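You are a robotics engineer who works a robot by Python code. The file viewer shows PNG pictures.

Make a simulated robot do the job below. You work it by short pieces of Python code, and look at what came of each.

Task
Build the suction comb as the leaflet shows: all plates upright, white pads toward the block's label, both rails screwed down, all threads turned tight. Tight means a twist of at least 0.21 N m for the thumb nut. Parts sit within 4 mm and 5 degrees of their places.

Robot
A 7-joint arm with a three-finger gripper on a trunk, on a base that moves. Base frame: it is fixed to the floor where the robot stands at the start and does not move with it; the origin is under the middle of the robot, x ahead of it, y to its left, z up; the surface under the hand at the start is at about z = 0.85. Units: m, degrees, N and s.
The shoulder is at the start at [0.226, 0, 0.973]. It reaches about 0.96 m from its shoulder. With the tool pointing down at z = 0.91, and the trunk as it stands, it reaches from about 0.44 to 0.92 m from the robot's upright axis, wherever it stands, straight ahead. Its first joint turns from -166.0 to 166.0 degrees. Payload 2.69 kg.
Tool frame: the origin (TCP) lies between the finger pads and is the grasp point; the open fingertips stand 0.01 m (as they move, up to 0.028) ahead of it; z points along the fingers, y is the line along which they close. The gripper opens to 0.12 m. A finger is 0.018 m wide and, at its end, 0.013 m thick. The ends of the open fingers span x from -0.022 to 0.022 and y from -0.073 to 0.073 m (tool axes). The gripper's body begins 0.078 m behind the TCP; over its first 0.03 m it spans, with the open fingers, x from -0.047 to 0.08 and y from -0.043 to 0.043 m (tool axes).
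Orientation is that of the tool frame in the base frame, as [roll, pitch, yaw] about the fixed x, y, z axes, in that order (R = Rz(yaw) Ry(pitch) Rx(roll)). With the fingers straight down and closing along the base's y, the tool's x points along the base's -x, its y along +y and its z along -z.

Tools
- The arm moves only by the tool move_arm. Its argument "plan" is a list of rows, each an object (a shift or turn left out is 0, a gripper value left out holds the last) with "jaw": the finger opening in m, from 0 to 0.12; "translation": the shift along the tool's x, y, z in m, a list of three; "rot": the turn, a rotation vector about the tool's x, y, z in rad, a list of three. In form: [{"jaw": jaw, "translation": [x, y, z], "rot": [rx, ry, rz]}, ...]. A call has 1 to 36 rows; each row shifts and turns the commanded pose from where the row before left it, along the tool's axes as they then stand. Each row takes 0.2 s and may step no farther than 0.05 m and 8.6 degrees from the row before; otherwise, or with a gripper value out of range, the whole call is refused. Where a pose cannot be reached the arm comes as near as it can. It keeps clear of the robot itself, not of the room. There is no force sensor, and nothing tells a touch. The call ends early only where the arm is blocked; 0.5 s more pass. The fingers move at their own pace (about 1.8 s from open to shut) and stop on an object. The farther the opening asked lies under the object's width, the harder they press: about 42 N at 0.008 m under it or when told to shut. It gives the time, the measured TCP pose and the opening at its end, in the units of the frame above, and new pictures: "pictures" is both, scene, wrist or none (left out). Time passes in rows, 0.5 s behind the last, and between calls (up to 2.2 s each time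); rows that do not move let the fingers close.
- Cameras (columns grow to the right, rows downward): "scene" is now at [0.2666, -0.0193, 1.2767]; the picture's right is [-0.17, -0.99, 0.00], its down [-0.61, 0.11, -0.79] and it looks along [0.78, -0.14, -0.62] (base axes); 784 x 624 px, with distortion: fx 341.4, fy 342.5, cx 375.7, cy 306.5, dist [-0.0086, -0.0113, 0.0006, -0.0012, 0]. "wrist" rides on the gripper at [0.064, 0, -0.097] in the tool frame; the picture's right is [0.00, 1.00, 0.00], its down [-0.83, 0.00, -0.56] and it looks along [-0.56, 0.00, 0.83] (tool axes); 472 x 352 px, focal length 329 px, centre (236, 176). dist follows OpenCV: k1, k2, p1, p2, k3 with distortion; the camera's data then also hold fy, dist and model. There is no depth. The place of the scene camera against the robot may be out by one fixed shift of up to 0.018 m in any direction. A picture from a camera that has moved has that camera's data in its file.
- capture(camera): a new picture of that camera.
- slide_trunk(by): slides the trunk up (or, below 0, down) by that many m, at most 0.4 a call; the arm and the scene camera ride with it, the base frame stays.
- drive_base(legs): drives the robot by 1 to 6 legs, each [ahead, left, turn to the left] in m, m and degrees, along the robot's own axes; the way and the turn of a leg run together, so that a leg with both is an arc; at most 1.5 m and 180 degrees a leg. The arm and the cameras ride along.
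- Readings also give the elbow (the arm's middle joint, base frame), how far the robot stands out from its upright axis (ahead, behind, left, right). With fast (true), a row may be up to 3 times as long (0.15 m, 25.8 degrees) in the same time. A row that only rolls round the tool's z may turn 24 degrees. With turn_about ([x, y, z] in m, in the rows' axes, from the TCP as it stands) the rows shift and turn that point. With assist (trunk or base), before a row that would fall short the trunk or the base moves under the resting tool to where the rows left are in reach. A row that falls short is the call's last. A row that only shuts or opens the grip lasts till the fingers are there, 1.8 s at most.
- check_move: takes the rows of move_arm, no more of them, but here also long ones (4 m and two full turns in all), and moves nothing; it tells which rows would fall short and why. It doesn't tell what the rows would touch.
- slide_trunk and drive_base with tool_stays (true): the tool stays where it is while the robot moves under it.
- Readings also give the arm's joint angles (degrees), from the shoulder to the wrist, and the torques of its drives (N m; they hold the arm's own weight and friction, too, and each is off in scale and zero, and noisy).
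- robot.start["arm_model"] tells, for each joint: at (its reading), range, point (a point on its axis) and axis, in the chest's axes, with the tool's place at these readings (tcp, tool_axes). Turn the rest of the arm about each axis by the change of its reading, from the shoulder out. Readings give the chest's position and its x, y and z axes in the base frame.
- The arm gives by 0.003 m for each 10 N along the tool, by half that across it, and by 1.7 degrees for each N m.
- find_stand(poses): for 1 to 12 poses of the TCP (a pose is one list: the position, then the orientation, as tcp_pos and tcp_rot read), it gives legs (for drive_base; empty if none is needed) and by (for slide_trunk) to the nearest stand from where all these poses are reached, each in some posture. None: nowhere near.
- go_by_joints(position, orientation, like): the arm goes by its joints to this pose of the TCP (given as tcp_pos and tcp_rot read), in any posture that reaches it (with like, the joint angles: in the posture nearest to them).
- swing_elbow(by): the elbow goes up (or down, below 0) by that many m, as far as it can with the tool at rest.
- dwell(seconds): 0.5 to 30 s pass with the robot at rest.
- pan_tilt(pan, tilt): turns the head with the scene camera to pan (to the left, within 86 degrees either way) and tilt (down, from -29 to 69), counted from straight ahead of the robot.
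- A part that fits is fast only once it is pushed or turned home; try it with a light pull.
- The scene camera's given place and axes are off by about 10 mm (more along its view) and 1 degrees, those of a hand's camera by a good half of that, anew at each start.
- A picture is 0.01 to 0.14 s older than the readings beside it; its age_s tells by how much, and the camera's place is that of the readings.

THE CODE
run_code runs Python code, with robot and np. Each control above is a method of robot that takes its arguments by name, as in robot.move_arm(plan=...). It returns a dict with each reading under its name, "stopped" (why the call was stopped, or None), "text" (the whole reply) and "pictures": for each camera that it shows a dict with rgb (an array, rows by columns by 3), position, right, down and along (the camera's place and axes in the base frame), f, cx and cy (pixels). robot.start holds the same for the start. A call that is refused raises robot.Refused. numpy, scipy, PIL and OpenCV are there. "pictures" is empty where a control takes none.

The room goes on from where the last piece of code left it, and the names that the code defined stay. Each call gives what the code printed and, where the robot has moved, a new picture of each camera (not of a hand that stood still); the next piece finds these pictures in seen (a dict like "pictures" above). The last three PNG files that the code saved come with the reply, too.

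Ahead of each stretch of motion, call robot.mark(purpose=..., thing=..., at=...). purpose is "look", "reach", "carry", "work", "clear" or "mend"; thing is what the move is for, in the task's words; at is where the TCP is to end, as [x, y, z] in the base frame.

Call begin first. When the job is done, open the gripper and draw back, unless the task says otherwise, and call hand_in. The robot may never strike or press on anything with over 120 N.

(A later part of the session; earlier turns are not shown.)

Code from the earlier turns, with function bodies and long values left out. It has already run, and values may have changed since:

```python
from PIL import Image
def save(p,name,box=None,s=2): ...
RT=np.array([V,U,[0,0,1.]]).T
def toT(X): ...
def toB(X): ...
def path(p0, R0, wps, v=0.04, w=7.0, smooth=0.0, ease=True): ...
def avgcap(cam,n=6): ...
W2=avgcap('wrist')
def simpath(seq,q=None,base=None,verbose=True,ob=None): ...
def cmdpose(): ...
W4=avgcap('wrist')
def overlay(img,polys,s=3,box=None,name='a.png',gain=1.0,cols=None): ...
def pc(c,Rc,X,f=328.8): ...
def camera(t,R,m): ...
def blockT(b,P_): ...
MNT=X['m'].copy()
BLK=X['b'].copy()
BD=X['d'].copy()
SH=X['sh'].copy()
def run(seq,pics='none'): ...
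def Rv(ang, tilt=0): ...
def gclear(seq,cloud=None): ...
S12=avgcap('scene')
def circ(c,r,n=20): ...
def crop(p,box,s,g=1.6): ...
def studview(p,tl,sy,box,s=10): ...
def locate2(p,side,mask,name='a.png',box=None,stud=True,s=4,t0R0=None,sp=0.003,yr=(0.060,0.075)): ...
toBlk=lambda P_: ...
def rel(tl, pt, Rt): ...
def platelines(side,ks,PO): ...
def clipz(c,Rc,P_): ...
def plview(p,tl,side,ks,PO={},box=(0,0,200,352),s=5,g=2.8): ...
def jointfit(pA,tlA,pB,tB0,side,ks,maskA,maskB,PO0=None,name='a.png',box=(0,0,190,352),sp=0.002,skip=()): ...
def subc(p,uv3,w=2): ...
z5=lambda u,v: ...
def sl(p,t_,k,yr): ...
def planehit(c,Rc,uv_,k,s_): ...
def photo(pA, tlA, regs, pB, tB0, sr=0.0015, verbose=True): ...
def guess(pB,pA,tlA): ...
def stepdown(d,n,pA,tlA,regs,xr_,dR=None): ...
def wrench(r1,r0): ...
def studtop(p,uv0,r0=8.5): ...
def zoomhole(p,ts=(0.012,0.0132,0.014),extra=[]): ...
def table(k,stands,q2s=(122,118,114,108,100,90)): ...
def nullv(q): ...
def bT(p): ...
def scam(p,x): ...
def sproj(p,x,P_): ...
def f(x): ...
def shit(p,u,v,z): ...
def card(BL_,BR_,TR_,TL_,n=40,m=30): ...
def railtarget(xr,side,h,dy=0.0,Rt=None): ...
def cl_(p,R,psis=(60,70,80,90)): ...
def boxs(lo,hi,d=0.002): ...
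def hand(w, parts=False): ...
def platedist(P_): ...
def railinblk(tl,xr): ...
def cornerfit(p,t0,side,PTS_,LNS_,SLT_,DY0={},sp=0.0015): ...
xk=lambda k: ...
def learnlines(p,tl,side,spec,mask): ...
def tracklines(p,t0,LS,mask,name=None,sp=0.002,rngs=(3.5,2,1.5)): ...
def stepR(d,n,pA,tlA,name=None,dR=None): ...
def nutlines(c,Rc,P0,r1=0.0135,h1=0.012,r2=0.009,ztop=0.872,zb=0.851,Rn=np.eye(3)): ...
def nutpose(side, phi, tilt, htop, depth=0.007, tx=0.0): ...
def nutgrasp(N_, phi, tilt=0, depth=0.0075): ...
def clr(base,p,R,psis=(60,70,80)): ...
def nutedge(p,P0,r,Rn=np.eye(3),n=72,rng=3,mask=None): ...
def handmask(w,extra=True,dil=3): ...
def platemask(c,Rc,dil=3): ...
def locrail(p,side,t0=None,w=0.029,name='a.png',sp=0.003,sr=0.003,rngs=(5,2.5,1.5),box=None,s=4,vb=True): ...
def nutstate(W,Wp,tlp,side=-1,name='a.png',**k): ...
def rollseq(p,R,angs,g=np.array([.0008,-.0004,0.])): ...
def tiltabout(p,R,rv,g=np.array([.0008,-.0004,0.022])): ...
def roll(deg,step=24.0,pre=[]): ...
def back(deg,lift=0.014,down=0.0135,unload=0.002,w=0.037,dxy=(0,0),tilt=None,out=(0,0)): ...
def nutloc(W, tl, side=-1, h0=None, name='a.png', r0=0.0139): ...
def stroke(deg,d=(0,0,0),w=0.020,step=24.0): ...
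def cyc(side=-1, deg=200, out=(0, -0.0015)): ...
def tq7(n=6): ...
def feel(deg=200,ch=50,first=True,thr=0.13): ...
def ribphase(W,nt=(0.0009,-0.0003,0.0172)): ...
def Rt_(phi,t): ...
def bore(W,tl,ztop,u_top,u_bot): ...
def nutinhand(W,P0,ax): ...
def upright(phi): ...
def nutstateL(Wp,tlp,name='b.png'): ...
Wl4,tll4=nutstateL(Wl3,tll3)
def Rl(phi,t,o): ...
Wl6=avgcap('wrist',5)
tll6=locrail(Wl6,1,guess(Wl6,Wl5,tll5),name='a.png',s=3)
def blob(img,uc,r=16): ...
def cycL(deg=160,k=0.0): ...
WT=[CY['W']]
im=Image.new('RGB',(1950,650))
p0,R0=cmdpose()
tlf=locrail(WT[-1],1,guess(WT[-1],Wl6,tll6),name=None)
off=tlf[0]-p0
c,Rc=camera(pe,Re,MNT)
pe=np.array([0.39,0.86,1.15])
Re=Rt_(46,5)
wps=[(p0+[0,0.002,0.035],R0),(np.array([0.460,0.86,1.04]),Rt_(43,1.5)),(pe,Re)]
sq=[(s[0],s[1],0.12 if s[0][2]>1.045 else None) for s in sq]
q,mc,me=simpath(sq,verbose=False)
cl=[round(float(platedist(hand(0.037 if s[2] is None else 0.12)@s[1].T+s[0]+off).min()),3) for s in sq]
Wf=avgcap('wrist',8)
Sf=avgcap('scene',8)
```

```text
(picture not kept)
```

```python
tlF=locrail(Wf,1,guess(Wf,Wl4,tll4),w=0.12,name=None,sp=0.002);c,Rc=camera(*tlF,MNT)
pl_=[]
for k in range(8):
    x=(k-3.5)*BD[3]-0.0015;pr=np.array([[SH[4],0.034],[SH[4],SH[2]],[SH[5],SH[0]],[-SH[5],SH[0]]])
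    pl_.append(pc(c,Rc,blockT(BLK,np.c_[np.full(4,x),pr[:,0],pr[:,1]-0.0197])))
pl_+=[pc(c,Rc,circ(blockT(BLK,[[0,s*0.1,0.036]])[0],0.0145,30)) for s in (1,-1)]
overlay(Wf['rgb'],pl_,6,(70,30,350,315),'a.png',1.6)
out=[]
F0=blockT(BLK,[[-BD[0],0,-0.016]])[0]
for n,v in list(globals().items()):
    if isinstance(v,dict) and 'rgb' in v and 'position' in v:
        try:
            cc=toT(np.array(v['position']));Rr=RT.T@np.stack([v['right'],v['down'],v['along']],1);Y=(F0-cc)@Rr
            u=v['f']*Y[0]/Y[2]+v['cx'];w_=v['f']*Y[1]/Y[2]+v['cy'];Hh,Ww=v['rgb'].shape[:2]
            if Y[2]>0 and 0<u<Ww and 0<w_<Hh and cc[0]<0.36: out.append((n,cc.round(2).tolist(),int(u),int(w_)))
        except Exception as e: pass
print(out)
```

```text
locrail d [3.07 2.76 3.2 ] [ 0.1   0.49 -0.03] sd [1.11 0.86 0.85 0.18 0.25 0.07] [(55, 0.37), (6, -0.13), (15, 0.17), (13, 0.02)] 2
[('S0', [-0.07, -0.02, 1.28], 281, 233), ('S1', [-0.13, 0.02, 1.29], 502, 294), ('S2', [-0.08, -0.06, 1.24], 133, 54), ('p_', [0.22, 0.7, 1.25], 269, 39), ('W1', [0.06, 0.19, 1.25], 274, 260), ('S3', [-0.08, -0.06, 1.3], 151, 86), ('S4', [-0.07, 0.67, 1.3], 222, 231), ('W2', [0.22, 0.7, 1.25], 269, 39), ('S5', [-0.05, 0.75, 1.33], 482, 341), ('S7', [-0.14, 0.07, 1.33], 191, 233), ('W4', [0.34, 0.11, 1.06], 221, 180), ('S8', [-0.14, 0.07, 1.32], 191, 233), ('W5', [0.34, 0.16, 1.03], 221, 190), ('S9', [-0.14, 0.07, 1.32], 191, 233), ('W6', [0.34, 0.16, 1.03], 221, 190), ('S10', [-0.14, 0.07, 1.32], 191, 233), ('S11', [-0.08, 0.85, 1.32], 525, 339), ('S12', [-0.1, 0.88, 1.33], 675, 421), ('S13', [-0.06, 0.47, 1.33], 181, 343), ('S14', [-0.06, 0.47, 1.33], 181, 343), ('S15', [-0.06, 0.83, 1.33], 383, 318), ('S16', [-0.06, 0.83, 1.33], 384, 318), ('S18', [-0.02, 0.94, 1.33], 344, 315), ('S19', [-0.02, 0.94, 1.33],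 344, 316), ('Wf', [0.35, 0.9, 1.25], 149, 112), ('Sf', [-0.01, 0.94, 1.33], 345, 321)]
at 495 s; pictures: a.png
```

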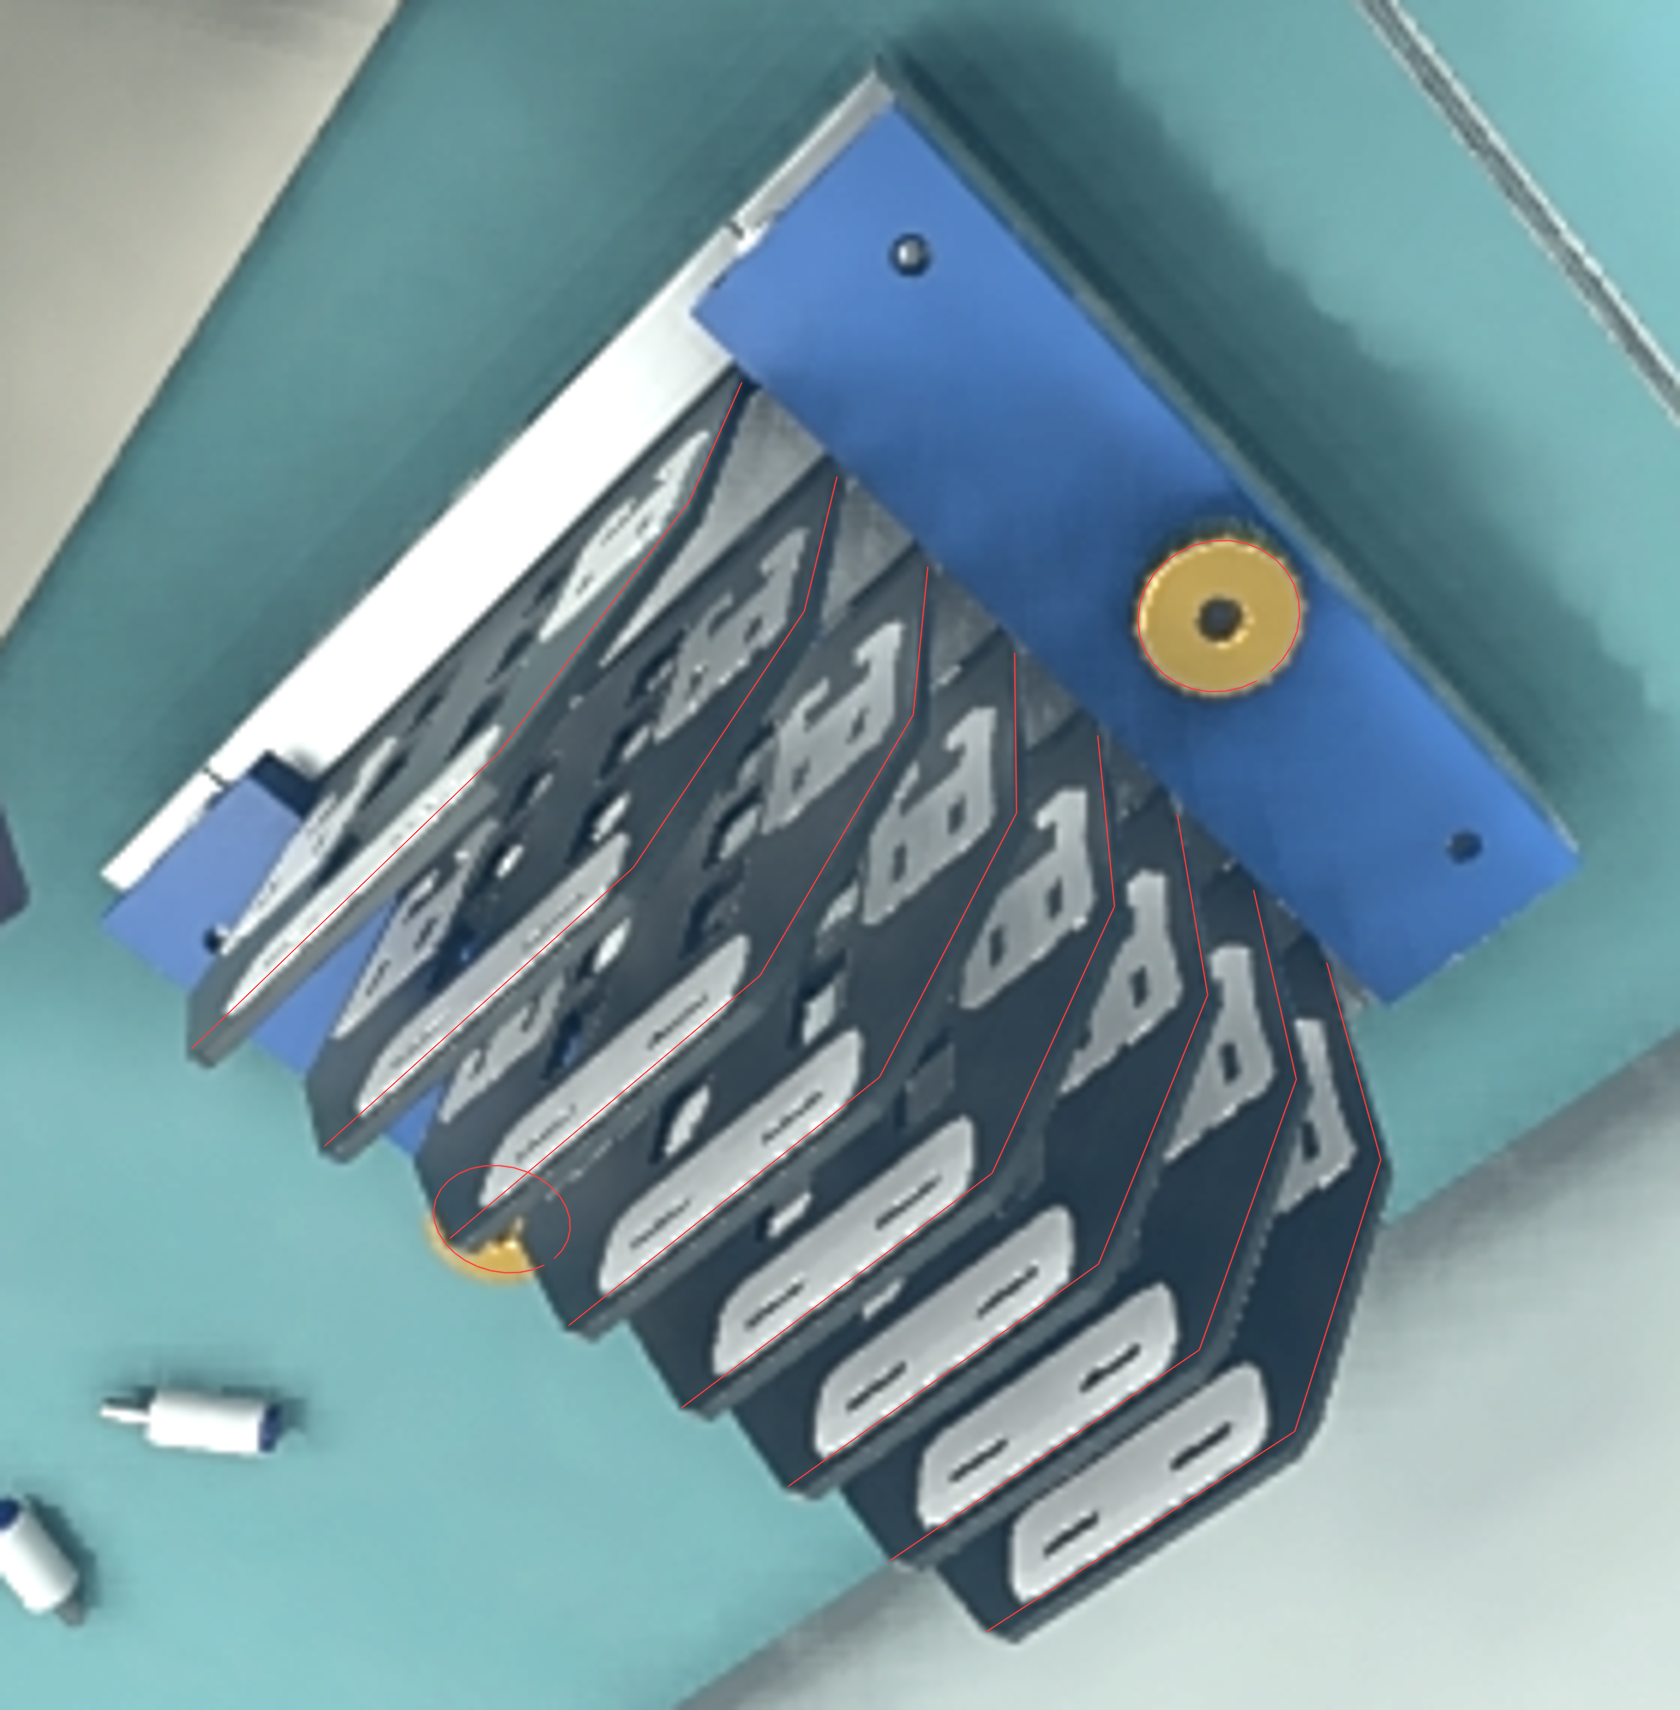

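```python
im=Image.new('RGB',(1900,1400))
im.paste(crop(W2,(130,0,410,140),4,1.5),(0,0))
im.paste(crop(W4,(170,140,290,220),6,1.6),(1150,0))
im.paste(crop(S12,(610,350,740,480),6,1.4),(0,600))
im.paste(crop(Wf,(80,30,230,190),5,2.0),(900,600))
im.save('a.png')
```

```text
at 495 s; pictures: a.png
```

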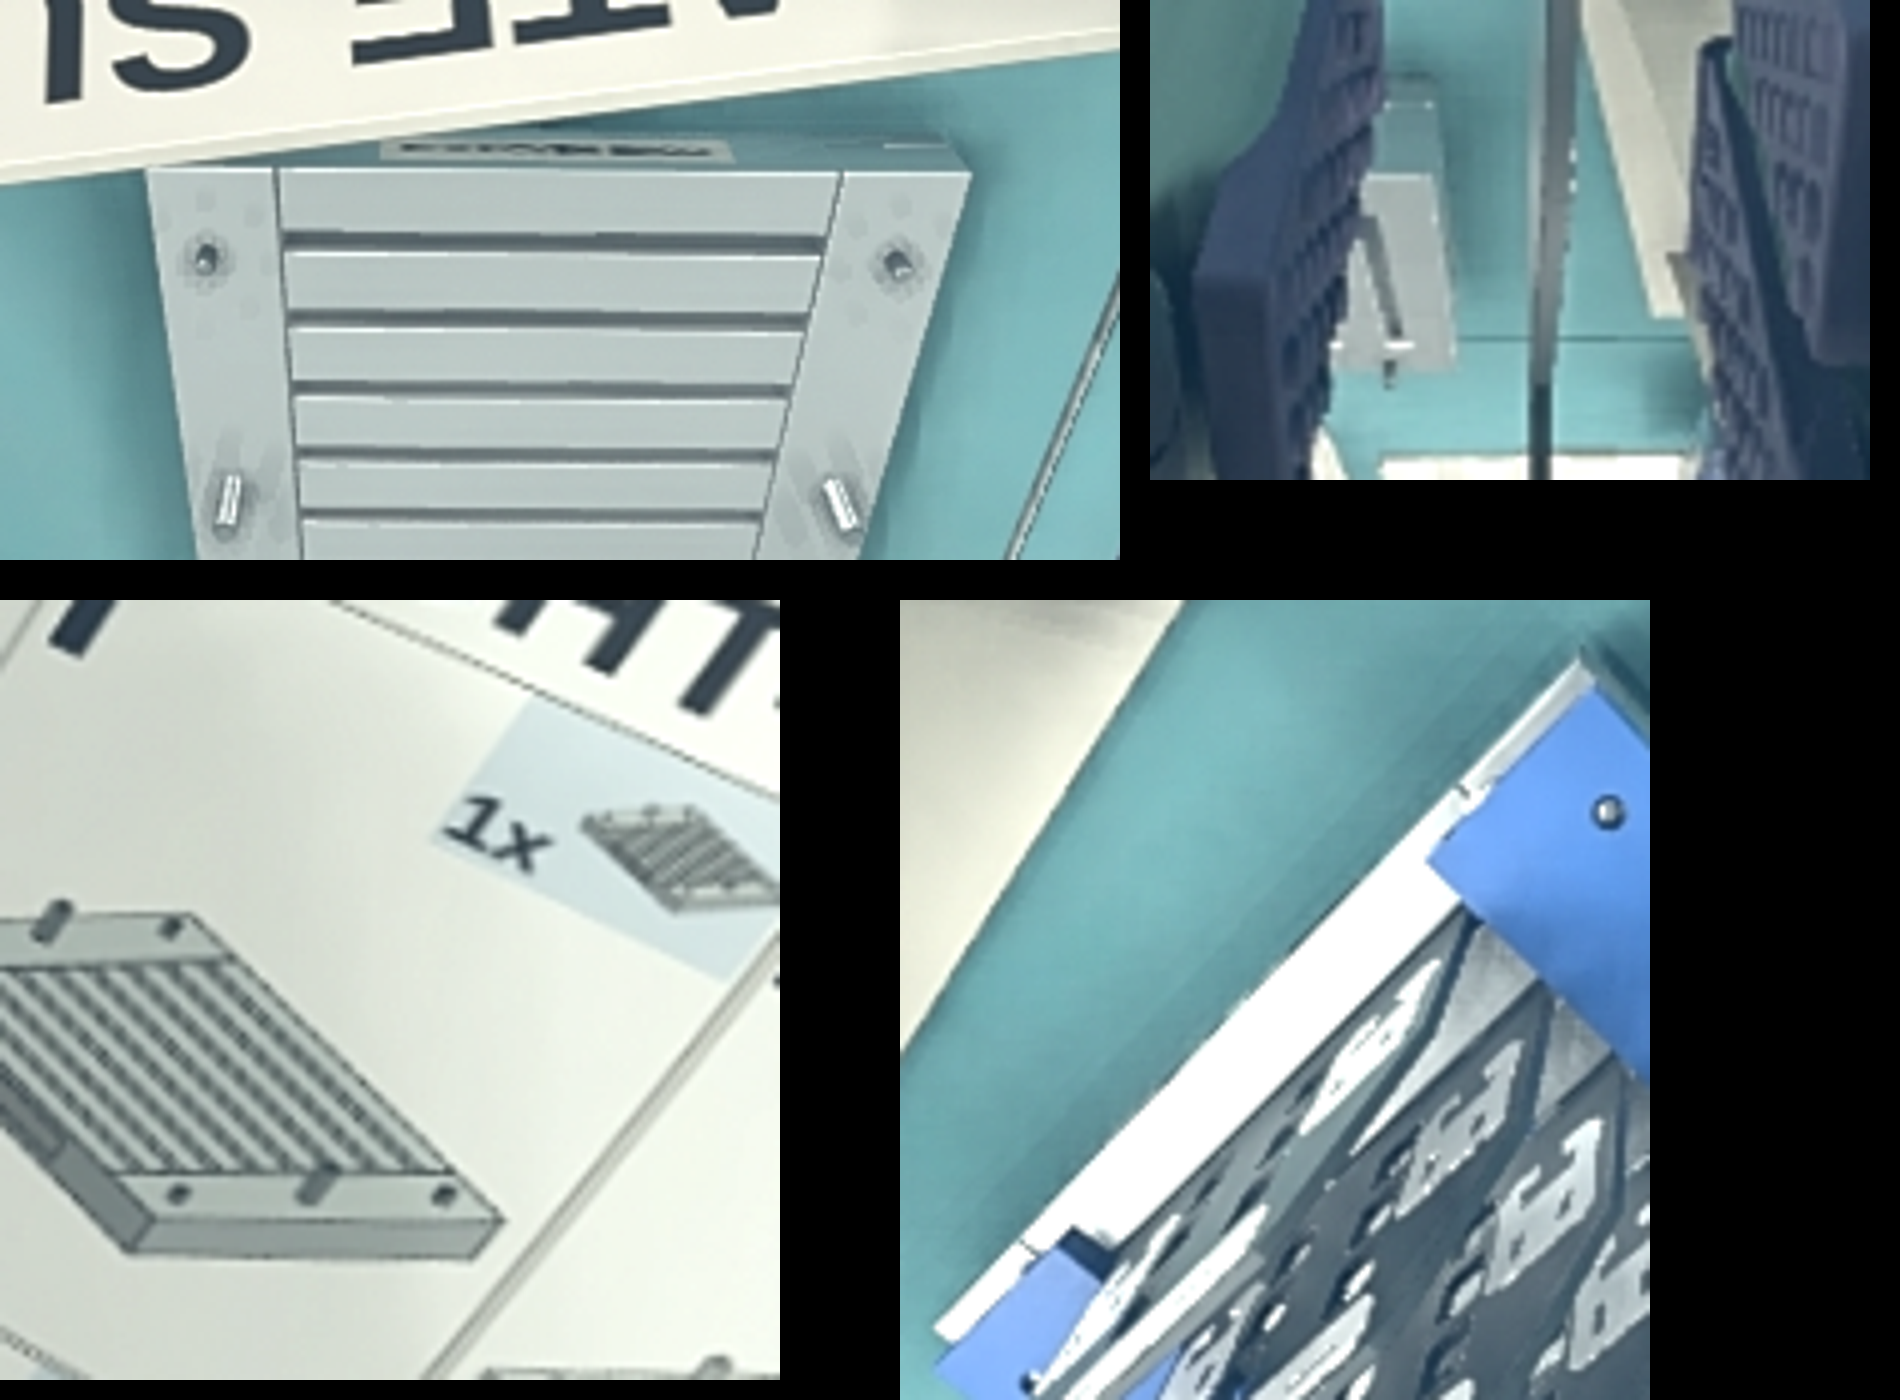

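Request:
hand_in()

```text
Handed in.
```

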